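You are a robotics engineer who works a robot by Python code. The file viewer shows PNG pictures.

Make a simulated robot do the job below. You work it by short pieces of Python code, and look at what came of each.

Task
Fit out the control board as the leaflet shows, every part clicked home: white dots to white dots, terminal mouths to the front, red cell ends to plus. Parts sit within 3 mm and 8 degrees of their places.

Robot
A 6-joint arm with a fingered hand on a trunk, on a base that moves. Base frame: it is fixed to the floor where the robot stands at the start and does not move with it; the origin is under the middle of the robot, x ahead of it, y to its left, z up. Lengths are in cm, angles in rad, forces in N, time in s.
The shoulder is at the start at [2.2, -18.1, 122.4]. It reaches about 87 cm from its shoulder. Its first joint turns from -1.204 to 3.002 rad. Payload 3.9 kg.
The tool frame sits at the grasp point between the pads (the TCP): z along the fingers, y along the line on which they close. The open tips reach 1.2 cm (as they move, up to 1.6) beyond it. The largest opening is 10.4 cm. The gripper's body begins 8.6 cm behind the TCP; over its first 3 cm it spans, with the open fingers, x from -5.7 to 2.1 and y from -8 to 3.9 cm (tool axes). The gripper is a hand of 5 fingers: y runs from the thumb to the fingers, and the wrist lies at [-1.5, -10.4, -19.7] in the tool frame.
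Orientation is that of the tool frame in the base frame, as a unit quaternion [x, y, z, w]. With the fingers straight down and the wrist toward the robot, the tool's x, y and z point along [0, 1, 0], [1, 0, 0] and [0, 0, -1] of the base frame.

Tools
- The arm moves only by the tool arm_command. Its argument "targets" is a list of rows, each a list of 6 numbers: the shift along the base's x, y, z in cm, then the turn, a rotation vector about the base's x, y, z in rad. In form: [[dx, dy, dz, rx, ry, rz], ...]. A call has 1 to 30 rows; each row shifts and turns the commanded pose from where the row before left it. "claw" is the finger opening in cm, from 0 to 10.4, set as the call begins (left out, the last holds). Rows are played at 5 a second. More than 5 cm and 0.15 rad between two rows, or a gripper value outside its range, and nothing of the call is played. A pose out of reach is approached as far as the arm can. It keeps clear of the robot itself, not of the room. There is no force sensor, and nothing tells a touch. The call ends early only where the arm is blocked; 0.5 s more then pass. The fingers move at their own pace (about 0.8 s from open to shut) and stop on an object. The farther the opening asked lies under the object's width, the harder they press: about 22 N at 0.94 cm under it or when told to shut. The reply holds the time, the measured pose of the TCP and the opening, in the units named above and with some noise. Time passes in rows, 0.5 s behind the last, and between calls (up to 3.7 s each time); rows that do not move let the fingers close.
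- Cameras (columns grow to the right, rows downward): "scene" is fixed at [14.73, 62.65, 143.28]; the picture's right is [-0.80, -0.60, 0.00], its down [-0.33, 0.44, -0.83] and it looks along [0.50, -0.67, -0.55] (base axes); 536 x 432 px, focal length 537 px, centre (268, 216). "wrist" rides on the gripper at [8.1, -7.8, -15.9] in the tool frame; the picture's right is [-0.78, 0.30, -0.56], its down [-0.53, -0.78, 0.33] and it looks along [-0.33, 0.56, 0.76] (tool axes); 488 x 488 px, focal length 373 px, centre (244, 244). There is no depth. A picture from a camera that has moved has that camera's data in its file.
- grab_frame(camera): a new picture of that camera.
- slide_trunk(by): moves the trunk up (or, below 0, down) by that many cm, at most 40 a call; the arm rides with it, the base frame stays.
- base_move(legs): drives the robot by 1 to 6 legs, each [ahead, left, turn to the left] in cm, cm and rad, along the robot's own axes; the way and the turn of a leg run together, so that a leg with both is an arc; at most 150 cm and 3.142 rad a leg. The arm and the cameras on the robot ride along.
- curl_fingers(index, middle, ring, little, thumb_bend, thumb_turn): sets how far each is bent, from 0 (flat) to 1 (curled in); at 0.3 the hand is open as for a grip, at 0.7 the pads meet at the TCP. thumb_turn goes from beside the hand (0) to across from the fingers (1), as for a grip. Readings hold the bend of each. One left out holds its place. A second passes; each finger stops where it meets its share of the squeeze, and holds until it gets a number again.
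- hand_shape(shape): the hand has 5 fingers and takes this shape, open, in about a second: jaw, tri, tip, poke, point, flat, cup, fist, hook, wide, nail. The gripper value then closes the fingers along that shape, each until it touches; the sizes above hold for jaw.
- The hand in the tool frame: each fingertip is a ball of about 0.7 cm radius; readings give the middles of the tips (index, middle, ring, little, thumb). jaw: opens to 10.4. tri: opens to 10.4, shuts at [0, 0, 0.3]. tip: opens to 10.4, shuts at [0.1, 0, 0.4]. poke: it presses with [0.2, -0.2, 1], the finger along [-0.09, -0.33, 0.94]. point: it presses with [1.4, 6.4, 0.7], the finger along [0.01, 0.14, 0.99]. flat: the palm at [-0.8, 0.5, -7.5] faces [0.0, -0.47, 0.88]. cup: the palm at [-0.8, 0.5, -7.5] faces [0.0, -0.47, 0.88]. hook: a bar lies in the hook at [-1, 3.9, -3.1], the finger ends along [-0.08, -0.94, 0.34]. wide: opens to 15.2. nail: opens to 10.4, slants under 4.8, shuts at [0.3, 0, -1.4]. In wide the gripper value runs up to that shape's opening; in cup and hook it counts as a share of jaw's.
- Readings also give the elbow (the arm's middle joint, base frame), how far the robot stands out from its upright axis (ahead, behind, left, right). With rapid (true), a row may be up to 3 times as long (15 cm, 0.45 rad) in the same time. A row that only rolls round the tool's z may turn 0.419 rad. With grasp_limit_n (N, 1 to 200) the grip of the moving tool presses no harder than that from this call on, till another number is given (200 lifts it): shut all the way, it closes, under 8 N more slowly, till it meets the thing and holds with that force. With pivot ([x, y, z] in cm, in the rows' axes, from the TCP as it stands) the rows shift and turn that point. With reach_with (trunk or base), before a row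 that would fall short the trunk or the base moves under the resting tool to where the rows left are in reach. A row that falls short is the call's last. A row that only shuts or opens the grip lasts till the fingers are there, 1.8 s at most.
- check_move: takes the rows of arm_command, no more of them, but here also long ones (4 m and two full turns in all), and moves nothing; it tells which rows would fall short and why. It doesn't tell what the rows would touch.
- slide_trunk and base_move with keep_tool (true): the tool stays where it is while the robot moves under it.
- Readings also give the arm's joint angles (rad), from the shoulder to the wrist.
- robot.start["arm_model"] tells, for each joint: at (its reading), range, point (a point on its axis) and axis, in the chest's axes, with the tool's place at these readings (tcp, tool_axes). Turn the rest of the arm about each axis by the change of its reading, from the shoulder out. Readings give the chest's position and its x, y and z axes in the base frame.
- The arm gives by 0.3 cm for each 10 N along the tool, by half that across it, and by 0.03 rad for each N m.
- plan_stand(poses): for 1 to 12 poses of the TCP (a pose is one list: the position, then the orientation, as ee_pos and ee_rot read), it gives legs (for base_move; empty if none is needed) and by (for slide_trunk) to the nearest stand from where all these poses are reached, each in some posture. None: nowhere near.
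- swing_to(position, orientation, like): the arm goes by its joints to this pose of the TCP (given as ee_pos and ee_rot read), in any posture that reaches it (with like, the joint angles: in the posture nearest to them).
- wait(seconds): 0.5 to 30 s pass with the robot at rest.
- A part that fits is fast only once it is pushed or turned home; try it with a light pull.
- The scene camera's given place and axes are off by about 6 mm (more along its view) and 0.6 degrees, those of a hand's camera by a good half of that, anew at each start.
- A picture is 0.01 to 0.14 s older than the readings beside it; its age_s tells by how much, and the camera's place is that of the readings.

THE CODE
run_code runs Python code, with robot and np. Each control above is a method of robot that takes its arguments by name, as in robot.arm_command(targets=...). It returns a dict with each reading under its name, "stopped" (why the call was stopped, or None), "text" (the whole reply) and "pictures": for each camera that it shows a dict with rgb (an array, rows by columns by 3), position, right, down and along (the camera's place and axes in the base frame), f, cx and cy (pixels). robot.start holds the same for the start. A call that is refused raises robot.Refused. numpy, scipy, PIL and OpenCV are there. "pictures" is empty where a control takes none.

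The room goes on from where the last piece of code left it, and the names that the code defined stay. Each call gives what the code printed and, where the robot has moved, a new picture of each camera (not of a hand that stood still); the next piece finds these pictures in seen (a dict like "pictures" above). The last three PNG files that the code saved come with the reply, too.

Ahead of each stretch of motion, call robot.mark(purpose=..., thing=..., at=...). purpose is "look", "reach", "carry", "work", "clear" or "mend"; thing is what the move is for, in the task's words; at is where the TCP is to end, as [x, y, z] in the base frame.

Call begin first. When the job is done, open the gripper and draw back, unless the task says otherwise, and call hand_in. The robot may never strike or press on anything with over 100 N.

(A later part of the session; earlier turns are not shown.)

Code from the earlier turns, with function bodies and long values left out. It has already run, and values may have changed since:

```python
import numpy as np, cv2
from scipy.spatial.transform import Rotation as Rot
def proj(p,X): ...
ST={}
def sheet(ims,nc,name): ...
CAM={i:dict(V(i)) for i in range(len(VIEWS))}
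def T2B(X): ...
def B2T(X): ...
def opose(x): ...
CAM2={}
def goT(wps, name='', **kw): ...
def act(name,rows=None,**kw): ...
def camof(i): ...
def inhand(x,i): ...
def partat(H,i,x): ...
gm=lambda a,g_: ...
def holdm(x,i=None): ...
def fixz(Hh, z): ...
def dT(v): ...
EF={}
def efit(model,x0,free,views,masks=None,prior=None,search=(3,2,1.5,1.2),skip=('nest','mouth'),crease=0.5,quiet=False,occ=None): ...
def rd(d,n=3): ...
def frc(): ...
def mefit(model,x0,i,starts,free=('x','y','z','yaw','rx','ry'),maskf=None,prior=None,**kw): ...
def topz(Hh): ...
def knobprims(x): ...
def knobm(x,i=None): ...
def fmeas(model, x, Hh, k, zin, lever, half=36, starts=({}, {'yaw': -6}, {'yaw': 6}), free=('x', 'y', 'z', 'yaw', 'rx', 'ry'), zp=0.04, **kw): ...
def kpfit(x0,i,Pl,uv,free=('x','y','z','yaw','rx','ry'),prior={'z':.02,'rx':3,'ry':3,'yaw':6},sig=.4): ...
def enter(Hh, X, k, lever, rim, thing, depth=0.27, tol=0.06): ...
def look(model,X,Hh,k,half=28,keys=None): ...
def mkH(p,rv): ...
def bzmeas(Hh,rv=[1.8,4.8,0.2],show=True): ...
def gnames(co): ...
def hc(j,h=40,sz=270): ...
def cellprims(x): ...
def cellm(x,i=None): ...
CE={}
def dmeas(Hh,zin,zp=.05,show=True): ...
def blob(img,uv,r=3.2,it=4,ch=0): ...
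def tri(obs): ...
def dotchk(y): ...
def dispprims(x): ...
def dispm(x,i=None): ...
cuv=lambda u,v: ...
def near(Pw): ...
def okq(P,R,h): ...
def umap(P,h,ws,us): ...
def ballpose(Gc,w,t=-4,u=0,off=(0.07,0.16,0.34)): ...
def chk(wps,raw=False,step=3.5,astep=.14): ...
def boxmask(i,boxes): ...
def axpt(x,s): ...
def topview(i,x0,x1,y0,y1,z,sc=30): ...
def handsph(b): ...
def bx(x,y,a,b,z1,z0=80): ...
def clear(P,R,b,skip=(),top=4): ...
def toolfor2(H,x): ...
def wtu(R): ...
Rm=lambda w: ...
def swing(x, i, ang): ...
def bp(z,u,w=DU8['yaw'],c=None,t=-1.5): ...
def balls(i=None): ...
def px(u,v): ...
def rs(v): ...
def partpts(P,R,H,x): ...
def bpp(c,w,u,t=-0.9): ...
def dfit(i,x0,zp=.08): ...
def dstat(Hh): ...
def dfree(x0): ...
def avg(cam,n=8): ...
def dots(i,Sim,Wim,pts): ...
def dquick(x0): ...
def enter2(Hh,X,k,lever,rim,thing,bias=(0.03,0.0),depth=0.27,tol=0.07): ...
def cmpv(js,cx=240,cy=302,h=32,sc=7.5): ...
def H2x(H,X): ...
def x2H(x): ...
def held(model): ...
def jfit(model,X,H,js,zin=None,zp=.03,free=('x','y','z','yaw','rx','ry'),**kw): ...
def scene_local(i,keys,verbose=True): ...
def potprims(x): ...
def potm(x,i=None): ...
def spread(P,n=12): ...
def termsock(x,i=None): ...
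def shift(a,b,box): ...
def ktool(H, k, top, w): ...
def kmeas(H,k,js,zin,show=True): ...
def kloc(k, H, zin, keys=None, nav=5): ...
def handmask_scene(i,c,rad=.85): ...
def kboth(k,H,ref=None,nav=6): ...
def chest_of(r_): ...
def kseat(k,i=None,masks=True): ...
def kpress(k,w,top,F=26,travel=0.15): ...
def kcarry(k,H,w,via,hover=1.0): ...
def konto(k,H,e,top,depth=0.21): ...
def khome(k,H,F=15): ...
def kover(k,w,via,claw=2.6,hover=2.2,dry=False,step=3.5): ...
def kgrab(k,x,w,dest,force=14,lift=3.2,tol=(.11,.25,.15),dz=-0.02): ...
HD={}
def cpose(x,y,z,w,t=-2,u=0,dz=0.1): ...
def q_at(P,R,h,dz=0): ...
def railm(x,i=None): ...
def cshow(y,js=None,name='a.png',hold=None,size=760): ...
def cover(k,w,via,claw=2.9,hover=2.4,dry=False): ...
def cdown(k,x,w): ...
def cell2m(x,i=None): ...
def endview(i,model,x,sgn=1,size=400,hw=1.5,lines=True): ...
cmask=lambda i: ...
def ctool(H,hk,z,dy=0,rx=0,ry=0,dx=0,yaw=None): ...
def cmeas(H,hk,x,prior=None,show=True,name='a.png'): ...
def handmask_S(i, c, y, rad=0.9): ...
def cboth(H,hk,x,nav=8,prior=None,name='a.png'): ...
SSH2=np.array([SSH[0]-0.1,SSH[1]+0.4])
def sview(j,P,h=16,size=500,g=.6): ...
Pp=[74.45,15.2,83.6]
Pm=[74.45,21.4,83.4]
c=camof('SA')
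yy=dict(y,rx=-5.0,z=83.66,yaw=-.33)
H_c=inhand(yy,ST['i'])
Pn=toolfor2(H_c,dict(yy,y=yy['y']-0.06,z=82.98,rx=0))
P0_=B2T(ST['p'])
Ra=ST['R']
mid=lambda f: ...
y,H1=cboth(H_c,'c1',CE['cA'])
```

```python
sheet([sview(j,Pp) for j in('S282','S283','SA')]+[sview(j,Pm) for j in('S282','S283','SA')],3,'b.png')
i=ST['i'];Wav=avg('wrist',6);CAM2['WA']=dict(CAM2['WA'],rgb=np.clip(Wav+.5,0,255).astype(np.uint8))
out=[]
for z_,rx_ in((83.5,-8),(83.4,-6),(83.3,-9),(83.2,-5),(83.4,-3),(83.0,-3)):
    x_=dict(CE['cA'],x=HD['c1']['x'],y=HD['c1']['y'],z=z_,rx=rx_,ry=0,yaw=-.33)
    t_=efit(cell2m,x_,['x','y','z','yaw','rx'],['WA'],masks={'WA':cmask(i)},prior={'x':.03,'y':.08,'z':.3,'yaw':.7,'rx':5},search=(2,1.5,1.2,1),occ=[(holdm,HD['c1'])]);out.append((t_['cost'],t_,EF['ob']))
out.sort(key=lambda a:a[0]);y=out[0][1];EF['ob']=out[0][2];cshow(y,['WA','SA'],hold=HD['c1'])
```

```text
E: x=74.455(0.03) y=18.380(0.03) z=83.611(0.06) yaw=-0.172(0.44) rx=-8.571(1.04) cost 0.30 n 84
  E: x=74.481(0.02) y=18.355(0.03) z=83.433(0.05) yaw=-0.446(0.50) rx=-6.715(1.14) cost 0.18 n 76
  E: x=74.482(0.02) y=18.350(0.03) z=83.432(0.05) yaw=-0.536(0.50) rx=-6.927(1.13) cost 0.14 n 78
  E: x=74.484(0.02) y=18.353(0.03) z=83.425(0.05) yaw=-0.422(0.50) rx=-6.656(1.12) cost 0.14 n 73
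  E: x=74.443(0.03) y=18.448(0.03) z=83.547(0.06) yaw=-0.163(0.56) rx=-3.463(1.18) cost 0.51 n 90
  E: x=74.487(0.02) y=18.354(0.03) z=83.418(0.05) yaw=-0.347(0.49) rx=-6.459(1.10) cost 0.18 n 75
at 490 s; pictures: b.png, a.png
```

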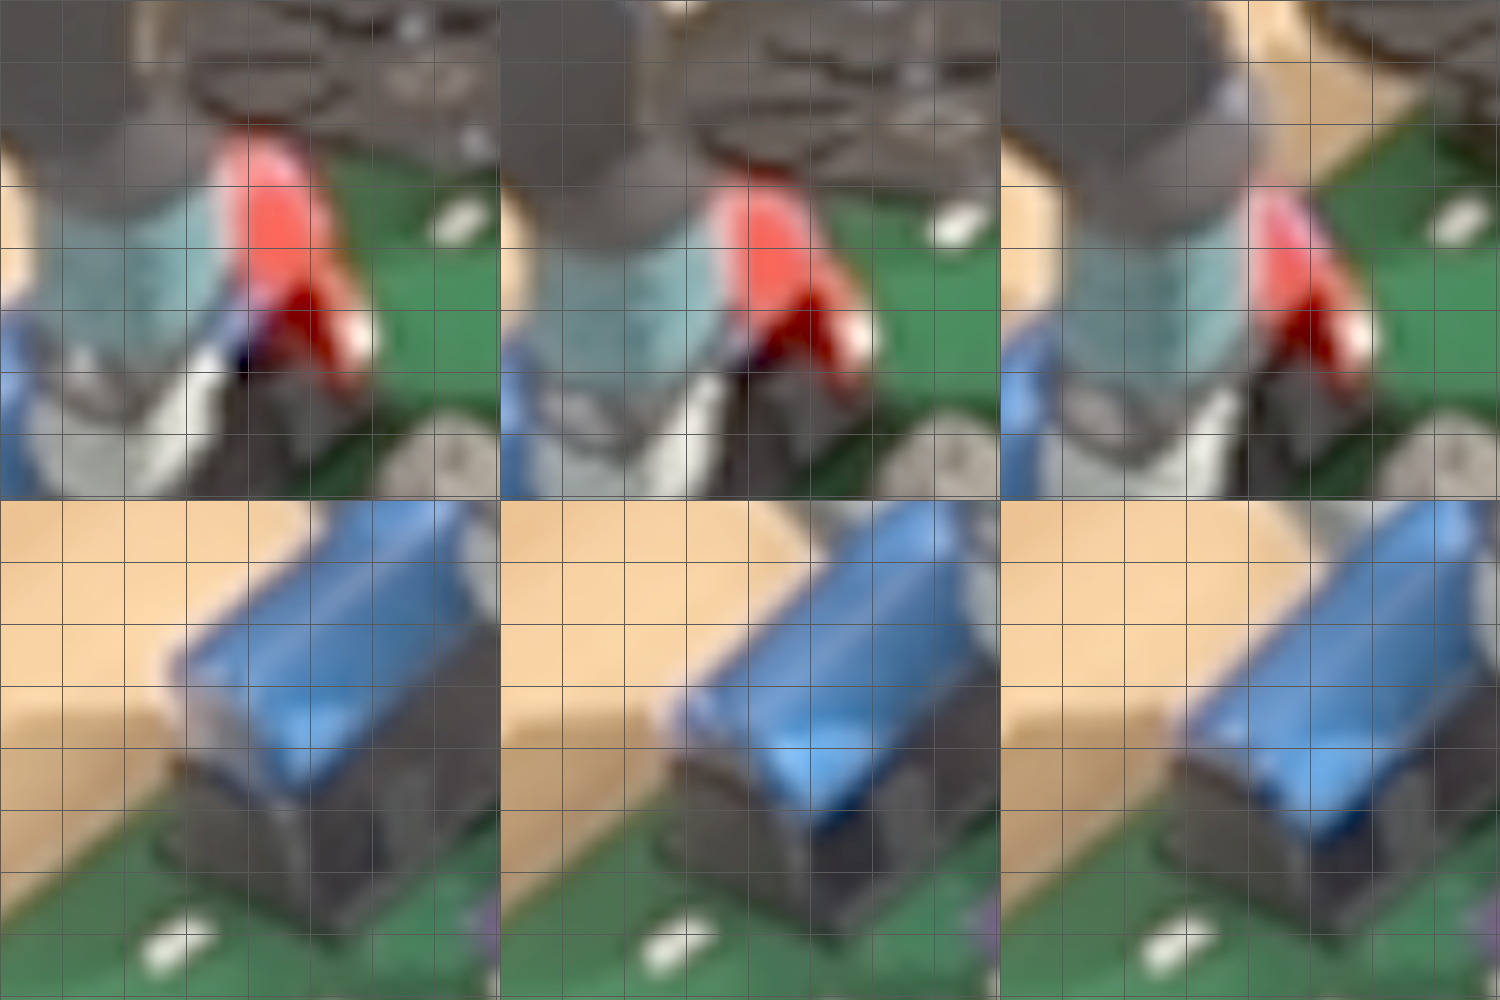

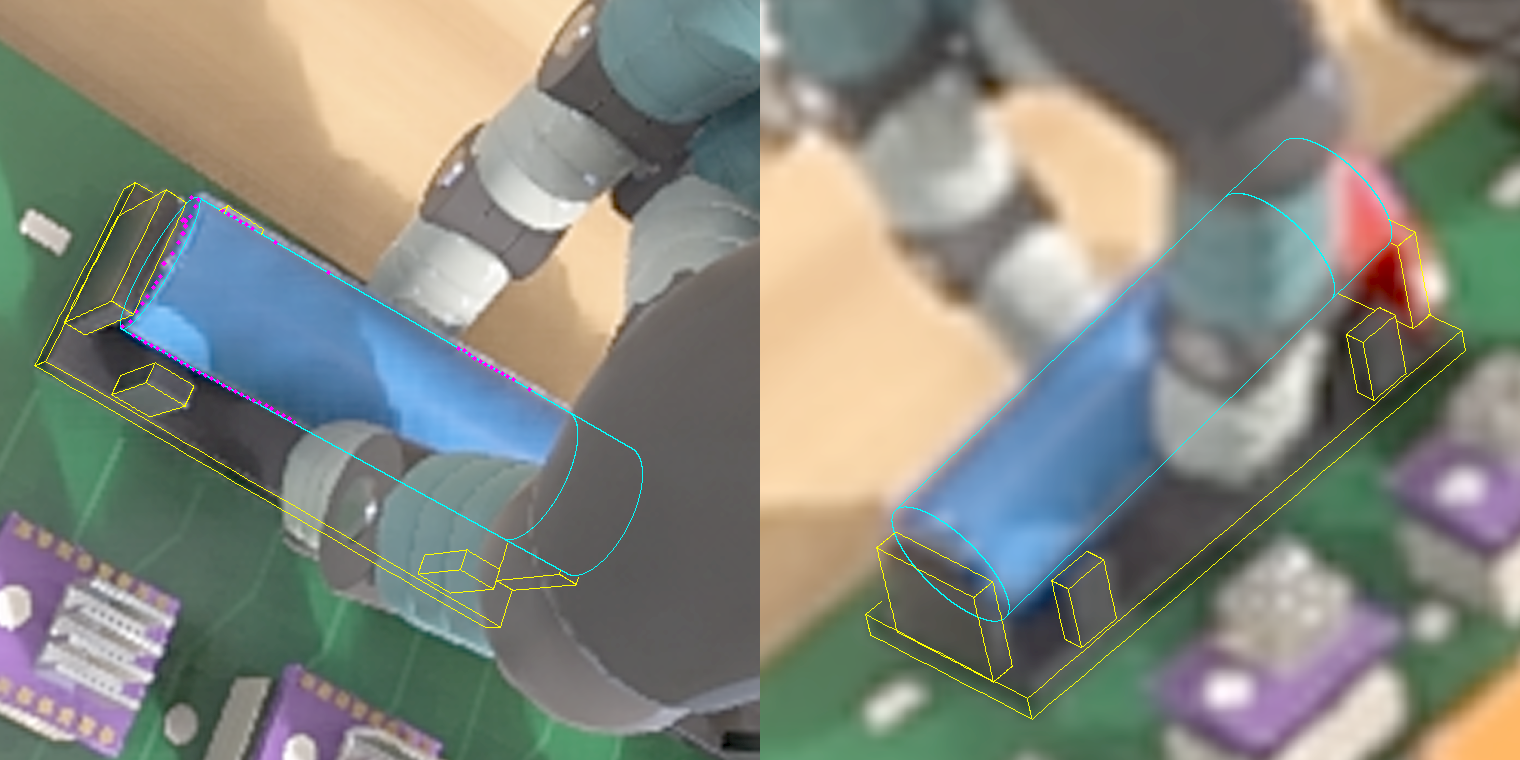

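```python
yy=dict(y,z=83.53,rx=-8.0,y=HD['c1']['y']+.05,yaw=-.33,ry=5);H_c=inhand(yy,ST['i'])
Pn=toolfor2(H_c,dict(yy,z=83.98,rx=-3.6));dP=Pn[0]-B2T(ST['p'])+[0,0,0.6];dR=Rot.from_matrix(Pn[1]@ST['R'].T).as_rotvec();print(dP,np.degrees(dR))
robot.mark(purpose='mend',thing='cell',at=T2B(Pn[0]).tolist())
act('ease cA',[dT([0,0,.45]),dT([0,0,.3])[:3]+list(map(float,dR*.2)),dT([dP[0]/2,dP[1]/2,(dP[2]-.75)/2])[:3]+list(map(float,dR*.4)),dT([dP[0]/2,dP[1]/2,(dP[2]-.75)/2])[:3]+list(map(float,dR*.4)),[0.]*6])
def cmulti(H,hk,x,starts=((0,0),(0,2),(0,-2),(.1,0),(-.1,0)),prior=None,nav=6):
    i=ST['i'];y0=partat(H,i,x);m=cmask(i);Wav=avg('wrist',nav);CAM2['WA']=dict(CAM[i],rgb=np.clip(Wav+.5,0,255).astype(np.uint8));out=[]
    hh=efit(holdm,HD[hk],['x','y'],['WA'],masks={'WA':m},search=(1.5,1.2,1),occ=[(cell2m,y0)],quiet=True);d=np.array([hh['x']-HD[hk]['x'],hh['y']-HD[hk]['y'],0]);CAM2['WA']['position']=CAM[i]['position']-T2B(d)
    Sav=avg('scene',nav);CAM2['SA']=c=dict(camof('S%d'%i),rgb=np.clip(Sav+.5,0,255).astype(np.uint8));c['cx'],c['cy']=CAM['S']['cx']+SSH2[0],CAM['S']['cy']+SSH2[1];CAM2['SA%d'%i]=c;CAM2['WA%d'%i]=CAM2['WA']
    for dz_,dr_ in starts:
        t_=efit(cell2m,dict(y0,x=y0['x']-d[0],y=y0['y']-d[1],z=y0['z']+dz_,rx=y0['rx']+dr_),['x','y','z','yaw','rx'],['WA'],masks={'WA':m},prior=prior or {'x':.08,'y':.12,'z':.12,'yaw':1.5,'rx':3},search=(2,1.5,1.2,1),occ=[(holdm,HD[hk])],quiet=True);out.append((t_['cost'],t_,EF['ob']))
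    out.sort(key=lambda a:a[0]);ph,Rh=opose(HD[hk]);print('  holder shift',np.round(d[:2],3),'F %.1f'%frc(),'by hand: z %.2f rx %.1f y %.3f'%(y0['z'],y0['rx'],y0['y']-hh['y']))
    for _,y2,_2 in out[:4]:
        pos,R_o=opose(y2);s=''
        for s_ in(1,-1):
            e=Rh.T@(pos+R_o@[0,s_*3.25,0]-ph);b=e+Rh.T@(np.cross(np.cross(R_o[:,1],[0,0,1.]),R_o[:,1])*-.9);s+=' | %s x %.2f y %.3f bot y %.3f z %.2f'%('minus' if s_>0 else 'plus',e[0],e[1],b[1],b[2]+81.56)
        print('  cost %.2f off %.3f %.3f z %.2f rx %.1f yaw %.1f'%(y2['cost'],y2['x']-HD[hk]['x'],y2['y']-HD[hk]['y'],y2['z'],y2['rx'],y2['yaw']-HD[hk]['yaw'])+s)
    y2=out[0][1];EF['ob']=out[0][2];cshow(y2,['WA','SA'],hold=HD[hk]);return y2,inhand(dict(y2,x=y2['x']+d[0],y=y2['y']+d[1]),i)
y,H1=cmulti(H_c,'c1',CE['cA'])
```

```text
[-0.001 -0.031  1.044] [ 4.362  0.435 -0.383]
  loc [1, 12, 0, 0] med 0.12 out 0 [ 0.037 -0.028  0.014] [-0.8  0.6 -1.5]
ease cA #285 t 491.4 T-tcp [74.432 18.123 84.443] err [ 0.214 -0.088  0.864] rot [ 3.11  2.72 -0.59] w 1.25 idx [0.19 1.31 0.42] th [ 0.24 -1.35  0.23] stop None
  holder shift [-0.    -0.002] F 2.8 by hand: z 84.04 rx -3.4 y -0.092
  cost 0.21 off -0.078 -0.023 z 84.15 rx -2.5 yaw -0.9 | minus x -0.04 y 3.223 bot y 3.183 z 83.11 | plus x -0.11 y -3.270 bot y -3.310 z 83.40
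  cost 0.21 off -0.064 -0.029 z 84.13 rx -2.5 yaw -0.8 | minus x -0.03 y 3.217 bot y 3.178 z 83.09 | plus x -0.10 y -3.277 bot y -3.315 z 83.37
  cost 0.21 off -0.063 -0.029 z 84.12 rx -2.4 yaw -0.7 | minus x -0.03 y 3.218 bot y 3.181 z 83.09 | plus x -0.09 y -3.276 bot y -3.313 z 83.36
  cost 0.22 off -0.065 -0.030 z 84.13 rx -2.6 yaw -0.9 | minus x -0.03 y 3.216 bot y 3.176 z 83.08 | plus x -0.10 y -3.277 bot y -3.317 z 83.37
at 491 s; pictures: scene, wrist, a.png
```

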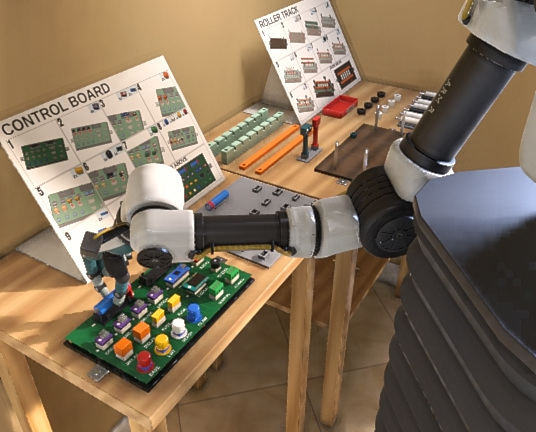

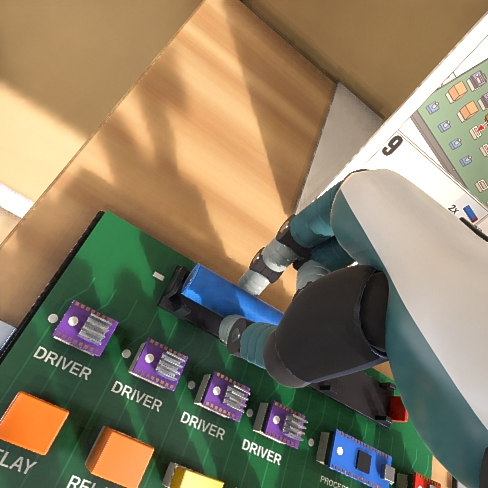

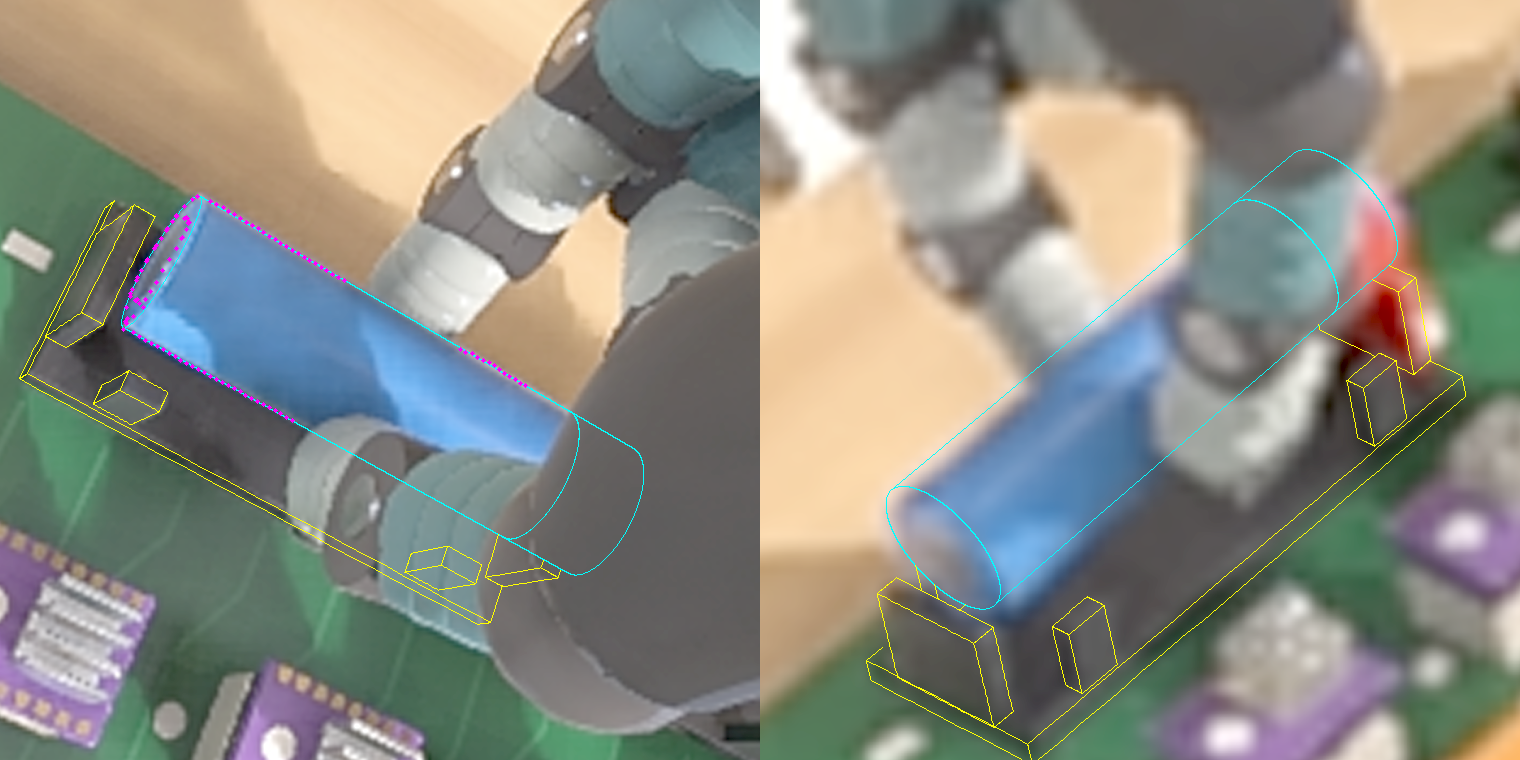

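```python
yy=dict(y,z=84.07,rx=-2.9);H_c=(0.5*(H1[0]+H_c[0]),H1[1])
robot.mark(purpose='work',thing='cell',at=T2B([74.45,18.35,83.3]).tolist())
rot=T2B([np.radians(-1.0),0,0])
act('to minus wall',[dT([0.03,0.08,-0.04])[:3]+list(map(float,rot*.6)),dT([0.02,0.17,0])[:3]+list(map(float,rot*.4)),[0.]*6])
y,H1=cmulti(H_c,'c1',CE['cA'])
```

```text
loc [1, 11, 0, 0] med 0.11 out 0 [0.024 0.049 0.029] [-0.5  0.5 -0.2]
to minus wall #286 t 492.5 T-tcp [74.55  18.368 84.353] err [ 0.282 -0.093  0.815] rot [ 1.95  2.8  -0.65] w 1.25 idx [0.19 1.31 0.42] th [ 0.09 -1.27  0.32] stop None
  holder shift [-0.002 -0.002] F 1.1 by hand: z 84.00 rx -3.7 y 0.181
  cost 0.20 off 0.044 0.151 z 84.08 rx -0.7 yaw 0.3 | minus x 0.02 y 3.401 bot y 3.390 z 83.14 | plus x 0.07 y -3.099 bot y -3.110 z 83.22
  cost 0.20 off 0.029 0.151 z 84.11 rx -1.1 yaw 0.1 | minus x 0.02 y 3.401 bot y 3.384 z 83.15 | plus x 0.04 y -3.098 bot y -3.115 z 83.27
  cost 0.21 off 0.044 0.150 z 84.08 rx -0.8 yaw 0.3 | minus x 0.02 y 3.400 bot y 3.387 z 83.13 | plus x 0.06 y -3.100 bot y -3.112 z 83.22
  cost 0.23 off 0.014 0.220 z 84.14 rx -5.5 yaw -2.2 | minus x 0.11 y 3.454 bot y 3.368 z 82.94 | plus x -0.08 y -3.014 bot y -3.099 z 83.56
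at 493 s; pictures: scene, wrist, a.png
```

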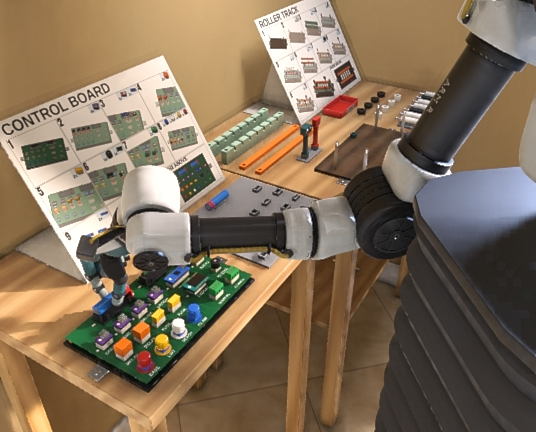

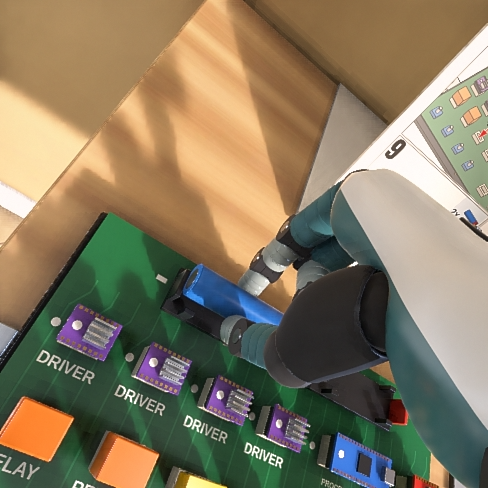

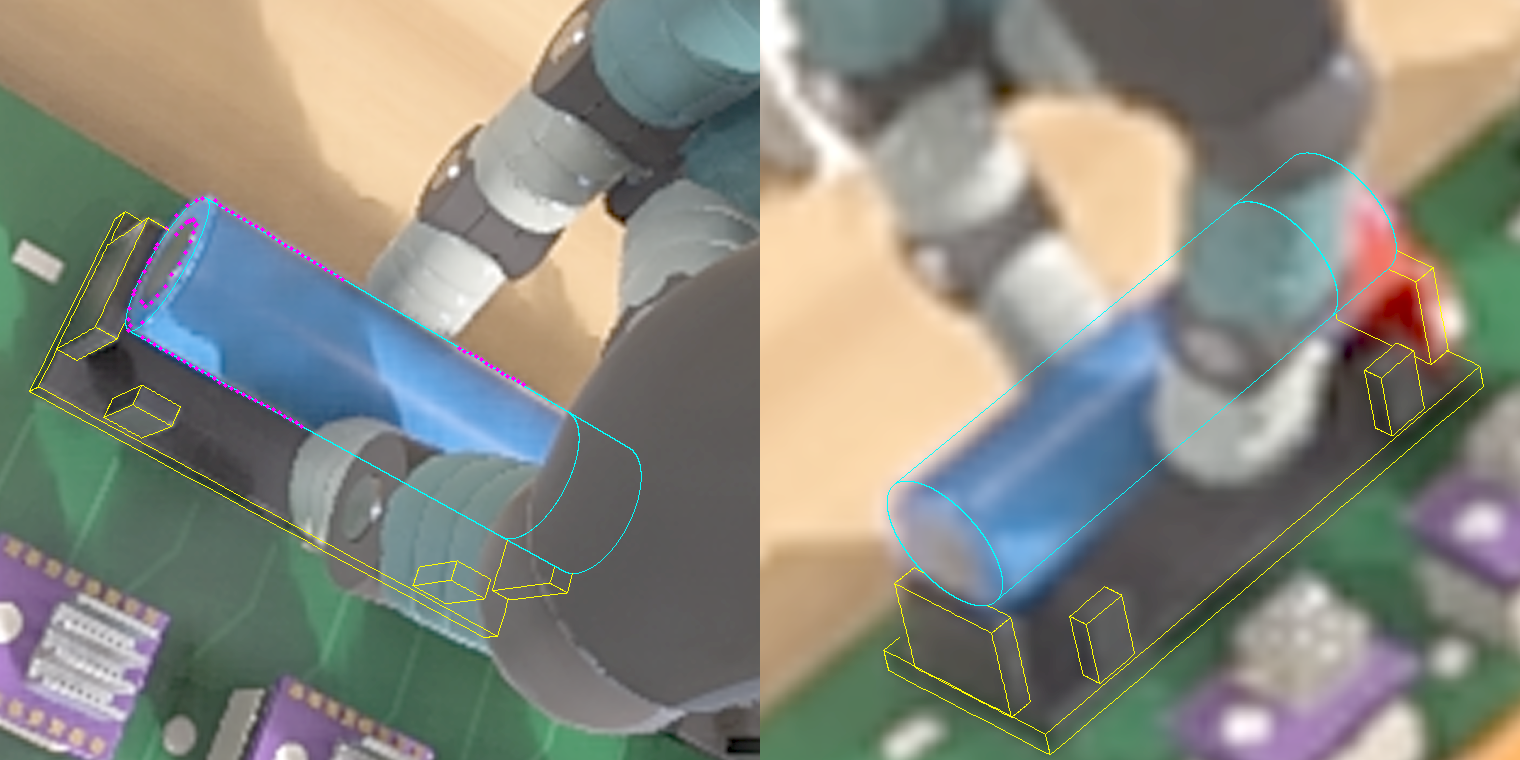

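```python
H_c=H1
act('down cA',[dT([0,0,-.1]),dT([0,0,-.1]),[0.]*6])
y,H1=cmulti(H_c,'c1',CE['cA'],starts=((0,0),(0,2),(0,4),(0,-2),(-.1,0)))
sheet([sview(j,Pp) for j in('SA285','SA286','SA')]+[sview(j,Pm) for j in('SA285','SA286','SA')],3,'b.png')
```

```text
loc [1, 11, 0, 0] med 0.13 out 0 [-0.011 -0.015 -0.004] [-0.7  0.7 -0.6]
down cA #287 t 493.4 T-tcp [74.386 18.355 84.142] err [ 0.118 -0.106  0.804] rot [ 2.01  2.78 -0.66] w 1.25 idx [0.24 1.37 0.43] th [ 0.09 -1.27  0.32] stop None
  holder shift [ 0.004 -0.007] F 0.7 by hand: z 83.87 rx -0.7 y 0.144
  cost 0.22 off -0.171 0.164 z 84.01 rx 0.8 yaw 1.4 | minus x -0.25 y 3.411 bot y 3.423 z 83.15 | plus x -0.10 y -3.086 bot y -3.074 z 83.06
  cost 0.22 off -0.173 0.161 z 84.01 rx 0.6 yaw 1.3 | minus x -0.25 y 3.409 bot y 3.418 z 83.14 | plus x -0.10 y -3.089 bot y -3.080 z 83.08
  cost 0.22 off -0.167 0.165 z 84.00 rx 0.9 yaw 1.5 | minus x -0.25 y 3.412 bot y 3.426 z 83.15 | plus x -0.09 y -3.085 bot y -3.071 z 83.05
  cost 0.22 off -0.173 0.161 z 84.01 rx 0.5 yaw 1.3 | minus x -0.25 y 3.409 bot y 3.418 z 83.14 | plus x -0.10 y -3.089 bot y -3.081 z 83.08
at 493 s; pictures: scene, wrist, a.png, b.png
```

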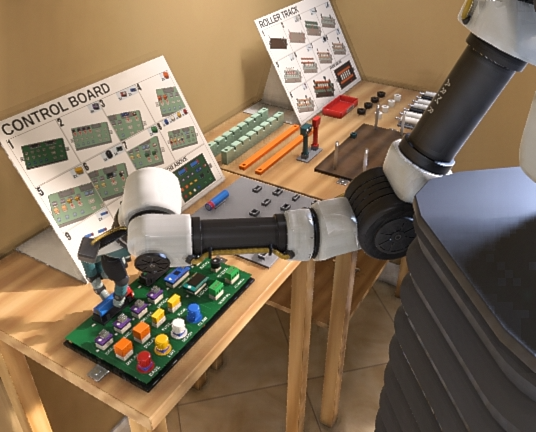

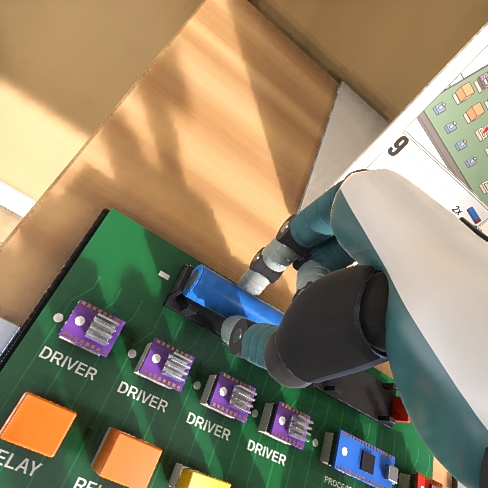

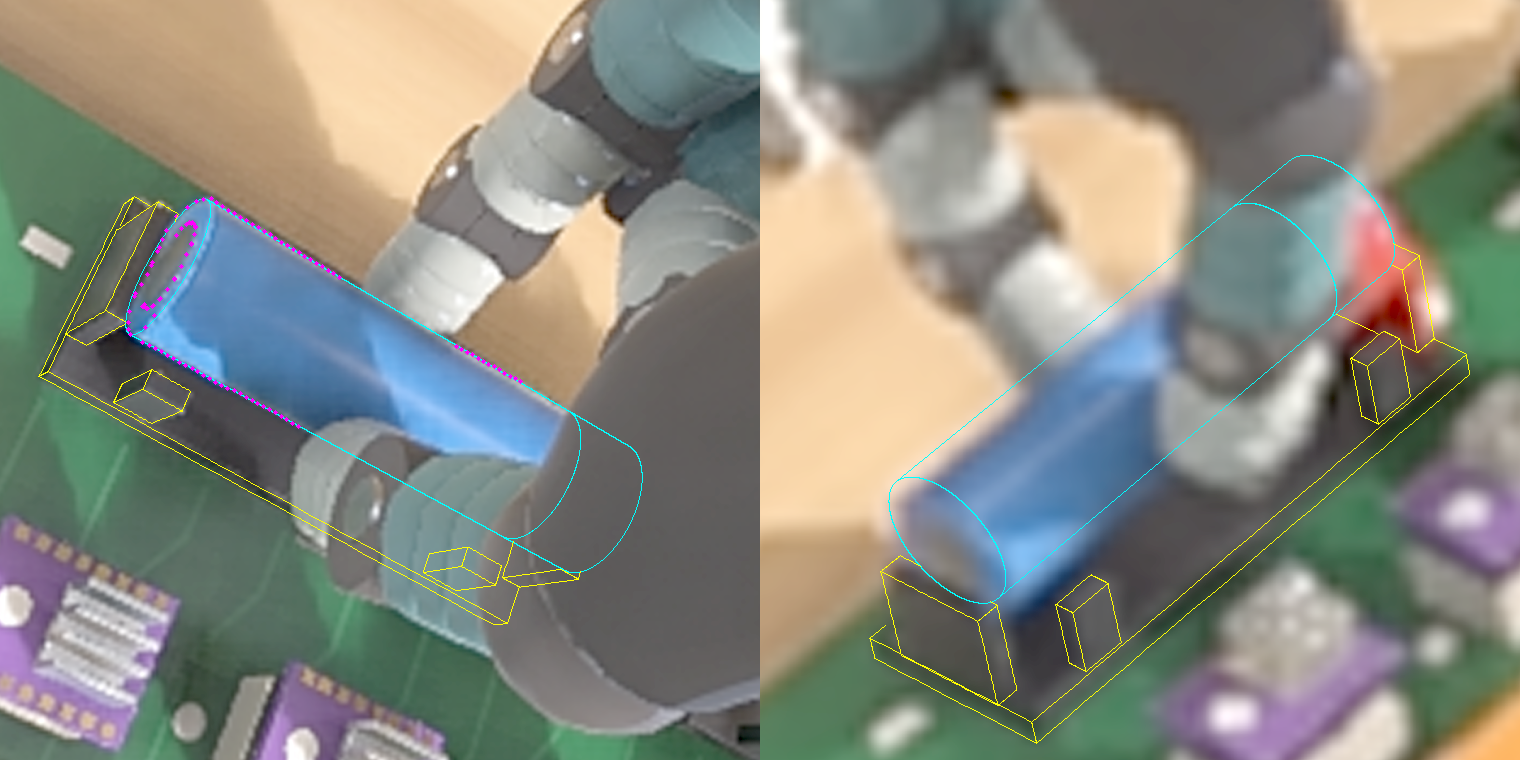

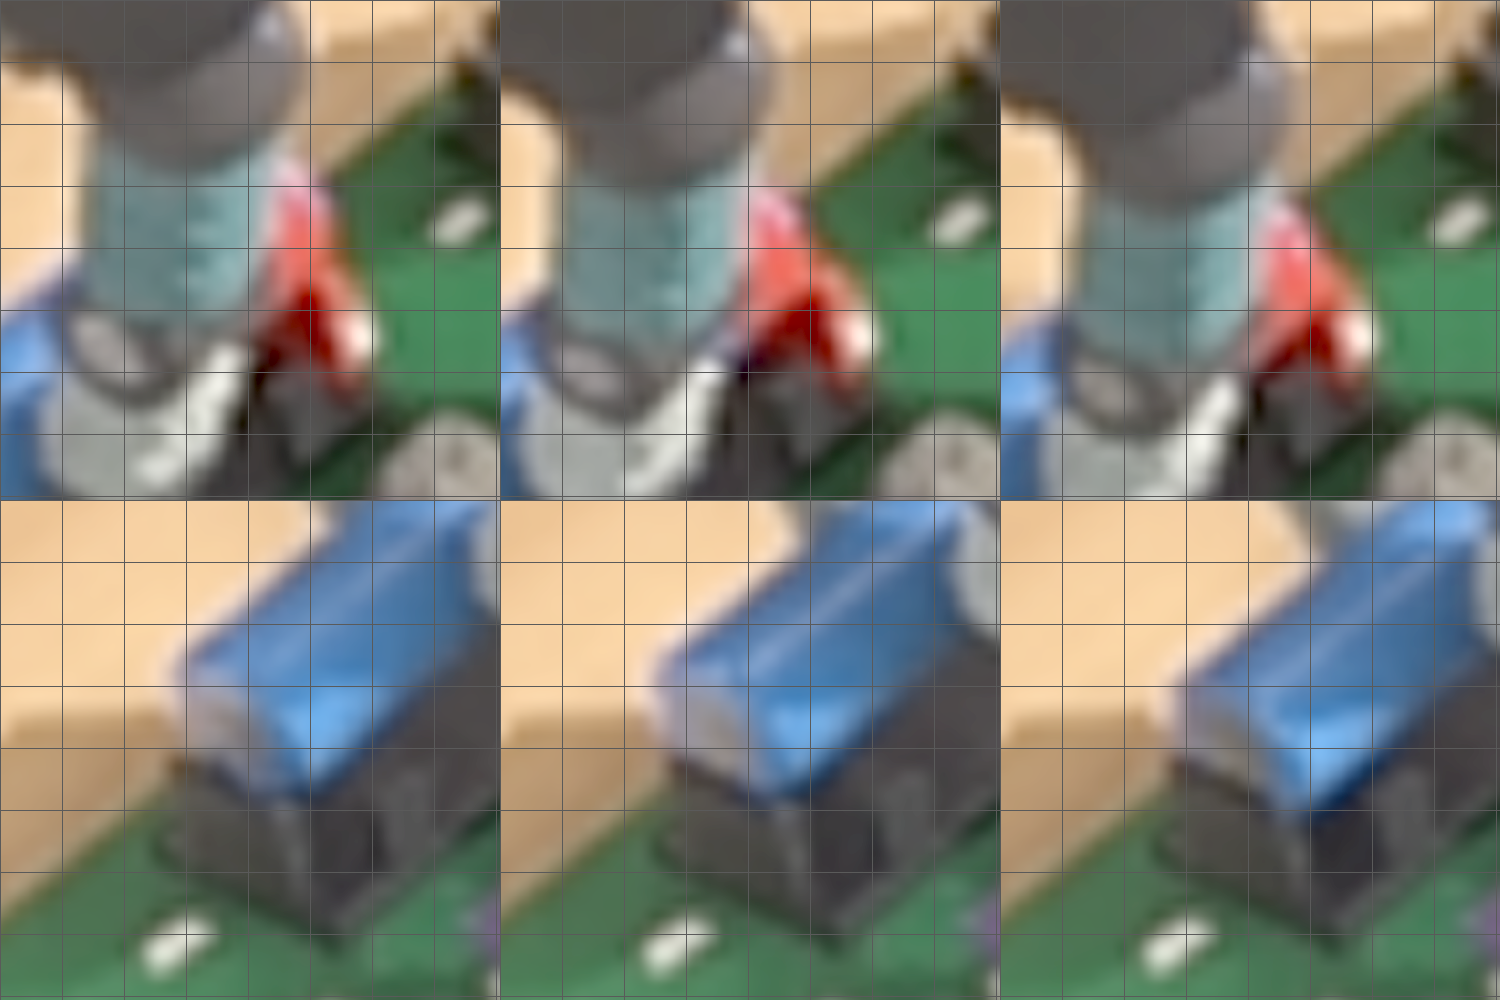

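```python
H_c=fixz(H1,0.48);y=partat(H_c,ST['i'],CE['cA']);print(np.round([y['x']-HD['c1']['x'],y['y']-HD['c1']['y'],y['z'],y['rx'],y['yaw']],3))
CPRI={'x':.08,'y':.1,'z':.02,'yaw':1.5,'rx':3}
act('down cA',[dT([0.02,-0.01,-.17]),dT([0,-0.01,-.17]),dT([0,0,-.16]),[0.]*6])
y,H1=cmulti(H_c,'c1',CE['cA'],starts=((0,0),(0,2),(0,-2),(0,-4)),prior=CPRI)
sheet([sview(j,Pp) for j in('SA286','SA287','SA')]+[sview(j,Pm) for j in('SA286','SA287','SA')],3,'b.png')
```

```text
[-0.015 -0.005 83.656  0.756  1.092]
  loc [1, 11, 0, 0] med 0.10 out 0 [-0.014 -0.039 -0.013] [-0.4  0.7 -1. ]
down cA #288 t 494.3 T-tcp [74.445 18.333 83.919] err [ 0.157 -0.108  1.081] rot [ 2.01  2.67 -0.65] w 1.26 idx [0.22 1.32 0.35] th [ 0.06 -1.39  0.31] stop None
  holder shift [0.    0.009] F 10.0 by hand: z 83.43 rx 0.8 y -0.036
  cost 0.37 off 0.026 0.052 z 83.44 rx 0.8 yaw 1.7 | minus x -0.07 y 3.301 bot y 3.313 z 82.58 | plus x 0.12 y -3.196 bot y -3.184 z 82.50
  cost 0.37 off 0.026 0.063 z 83.44 rx 1.3 yaw 1.9 | minus x -0.08 y 3.310 bot y 3.331 z 82.61 | plus x 0.13 y -3.185 bot y -3.164 z 82.47
  cost 0.37 off 0.027 0.058 z 83.44 rx 1.0 yaw 1.8 | minus x -0.07 y 3.306 bot y 3.322 z 82.60 | plus x 0.12 y -3.190 bot y -3.174 z 82.48
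  cost 0.37 off 0.025 0.029 z 83.44 rx -0.1 yaw 1.3 | minus x -0.05 y 3.278 bot y 3.276 z 82.53 | plus x 0.10 y -3.220 bot y -3.222 z 82.55
at 494 s; pictures: scene, wrist, a.png, b.png
```

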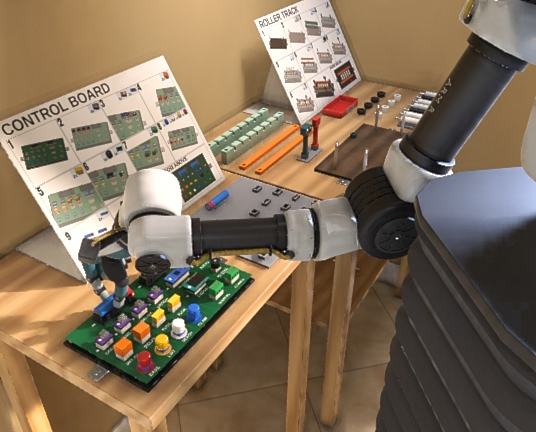

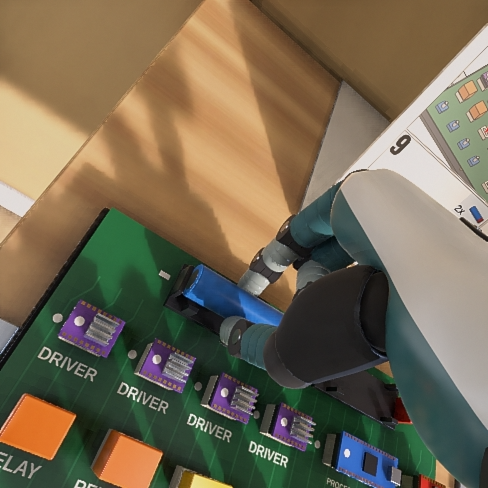

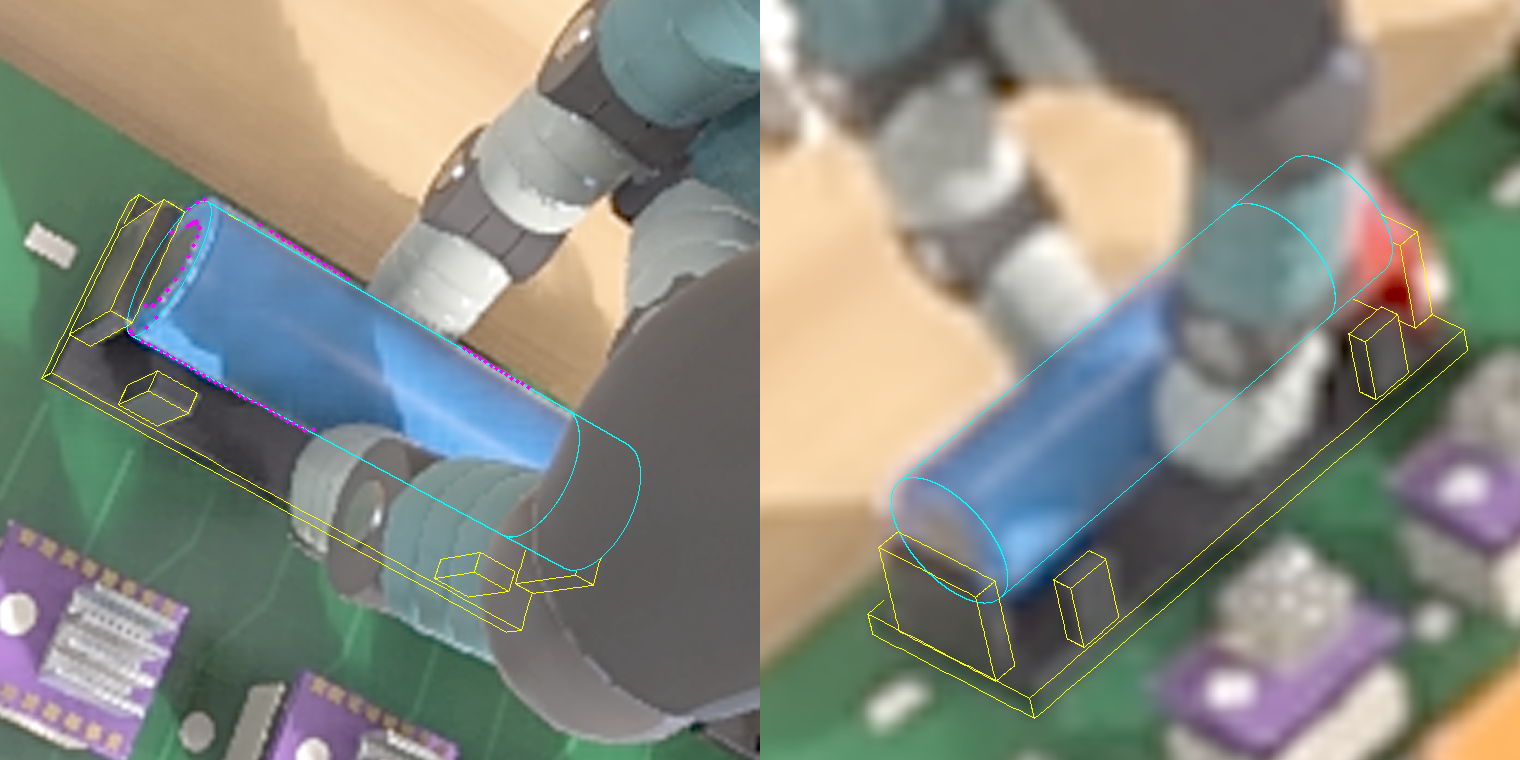

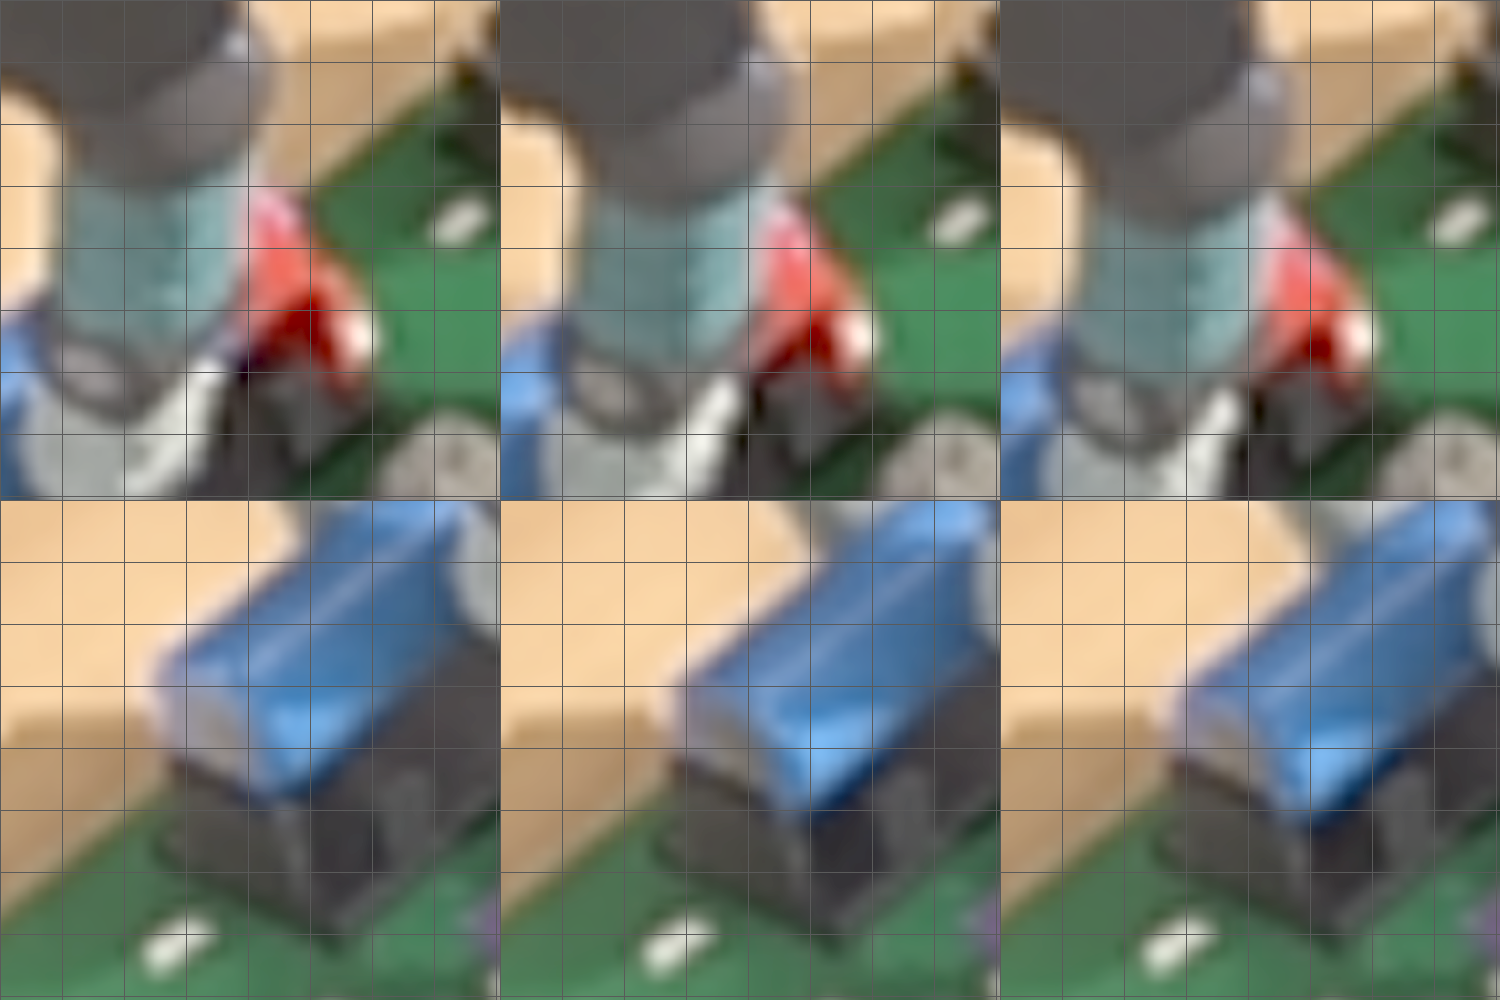

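```python
print(H_c[0],H1[0])
act('push cA',[dT([0,-0.01,-.1]),dT([0,-0.01,-.15]),dT([0,-0.01,-.15]),dT([0,0,-.15]),[0.]*6],claw=0.0,grasp_limit_n=20)
y,H1=cmulti(H_c,'c1',CE['cA'],starts=((0,0),(0,3),(0,-3),(0,6),(0,-6)),prior=dict(CPRI,z=.05,yaw=.7))
sheet([sview(j,Pp) for j in('SA287','SA288','SA')]+[sview(j,Pm) for j in('SA287','SA288','SA')],3,'b.png')
```

```text
[-0.065  0.093  0.48 ] [0.023 0.072 0.478]
  loc [0, 11, 0, 0] med 0.10 out 0 [-0.05  -0.026  0.036] [-0.7  0.5 -0.1]
push cA #289 t 495.4 T-tcp [74.467 18.392 83.767] err [ 0.179 -0.019  1.478] rot [ 2.16  2.47 -0.56] w 1.26 idx [0.1  1.21 0.24] th [ 0.06 -1.39  0.31] stop None
  holder shift [-0.001  0.005] F 23.2 by hand: z 83.28 rx 0.9 y 0.028
  cost 0.16 off 0.101 0.067 z 83.29 rx 2.1 yaw 1.4 | minus x 0.03 y 3.315 bot y 3.348 z 82.51 | plus x 0.17 y -3.179 bot y -3.146 z 82.27
  cost 0.20 off 0.098 0.084 z 83.29 rx 2.7 yaw 1.7 | minus x 0.01 y 3.330 bot y 3.373 z 82.55 | plus x 0.18 y -3.160 bot y -3.118 z 82.24
  cost 0.35 off 0.050 0.040 z 83.31 rx 0.1 yaw 1.6 | minus x -0.04 y 3.289 bot y 3.290 z 82.42 | plus x 0.14 y -3.209 bot y -3.207 z 82.41
  cost 0.36 off 0.051 0.030 z 83.31 rx -0.3 yaw 1.4 | minus x -0.03 y 3.280 bot y 3.274 z 82.39 | plus x 0.13 y -3.218 bot y -3.224 z 82.43
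at 495 s; pictures: scene, wrist, a.png, b.png
```

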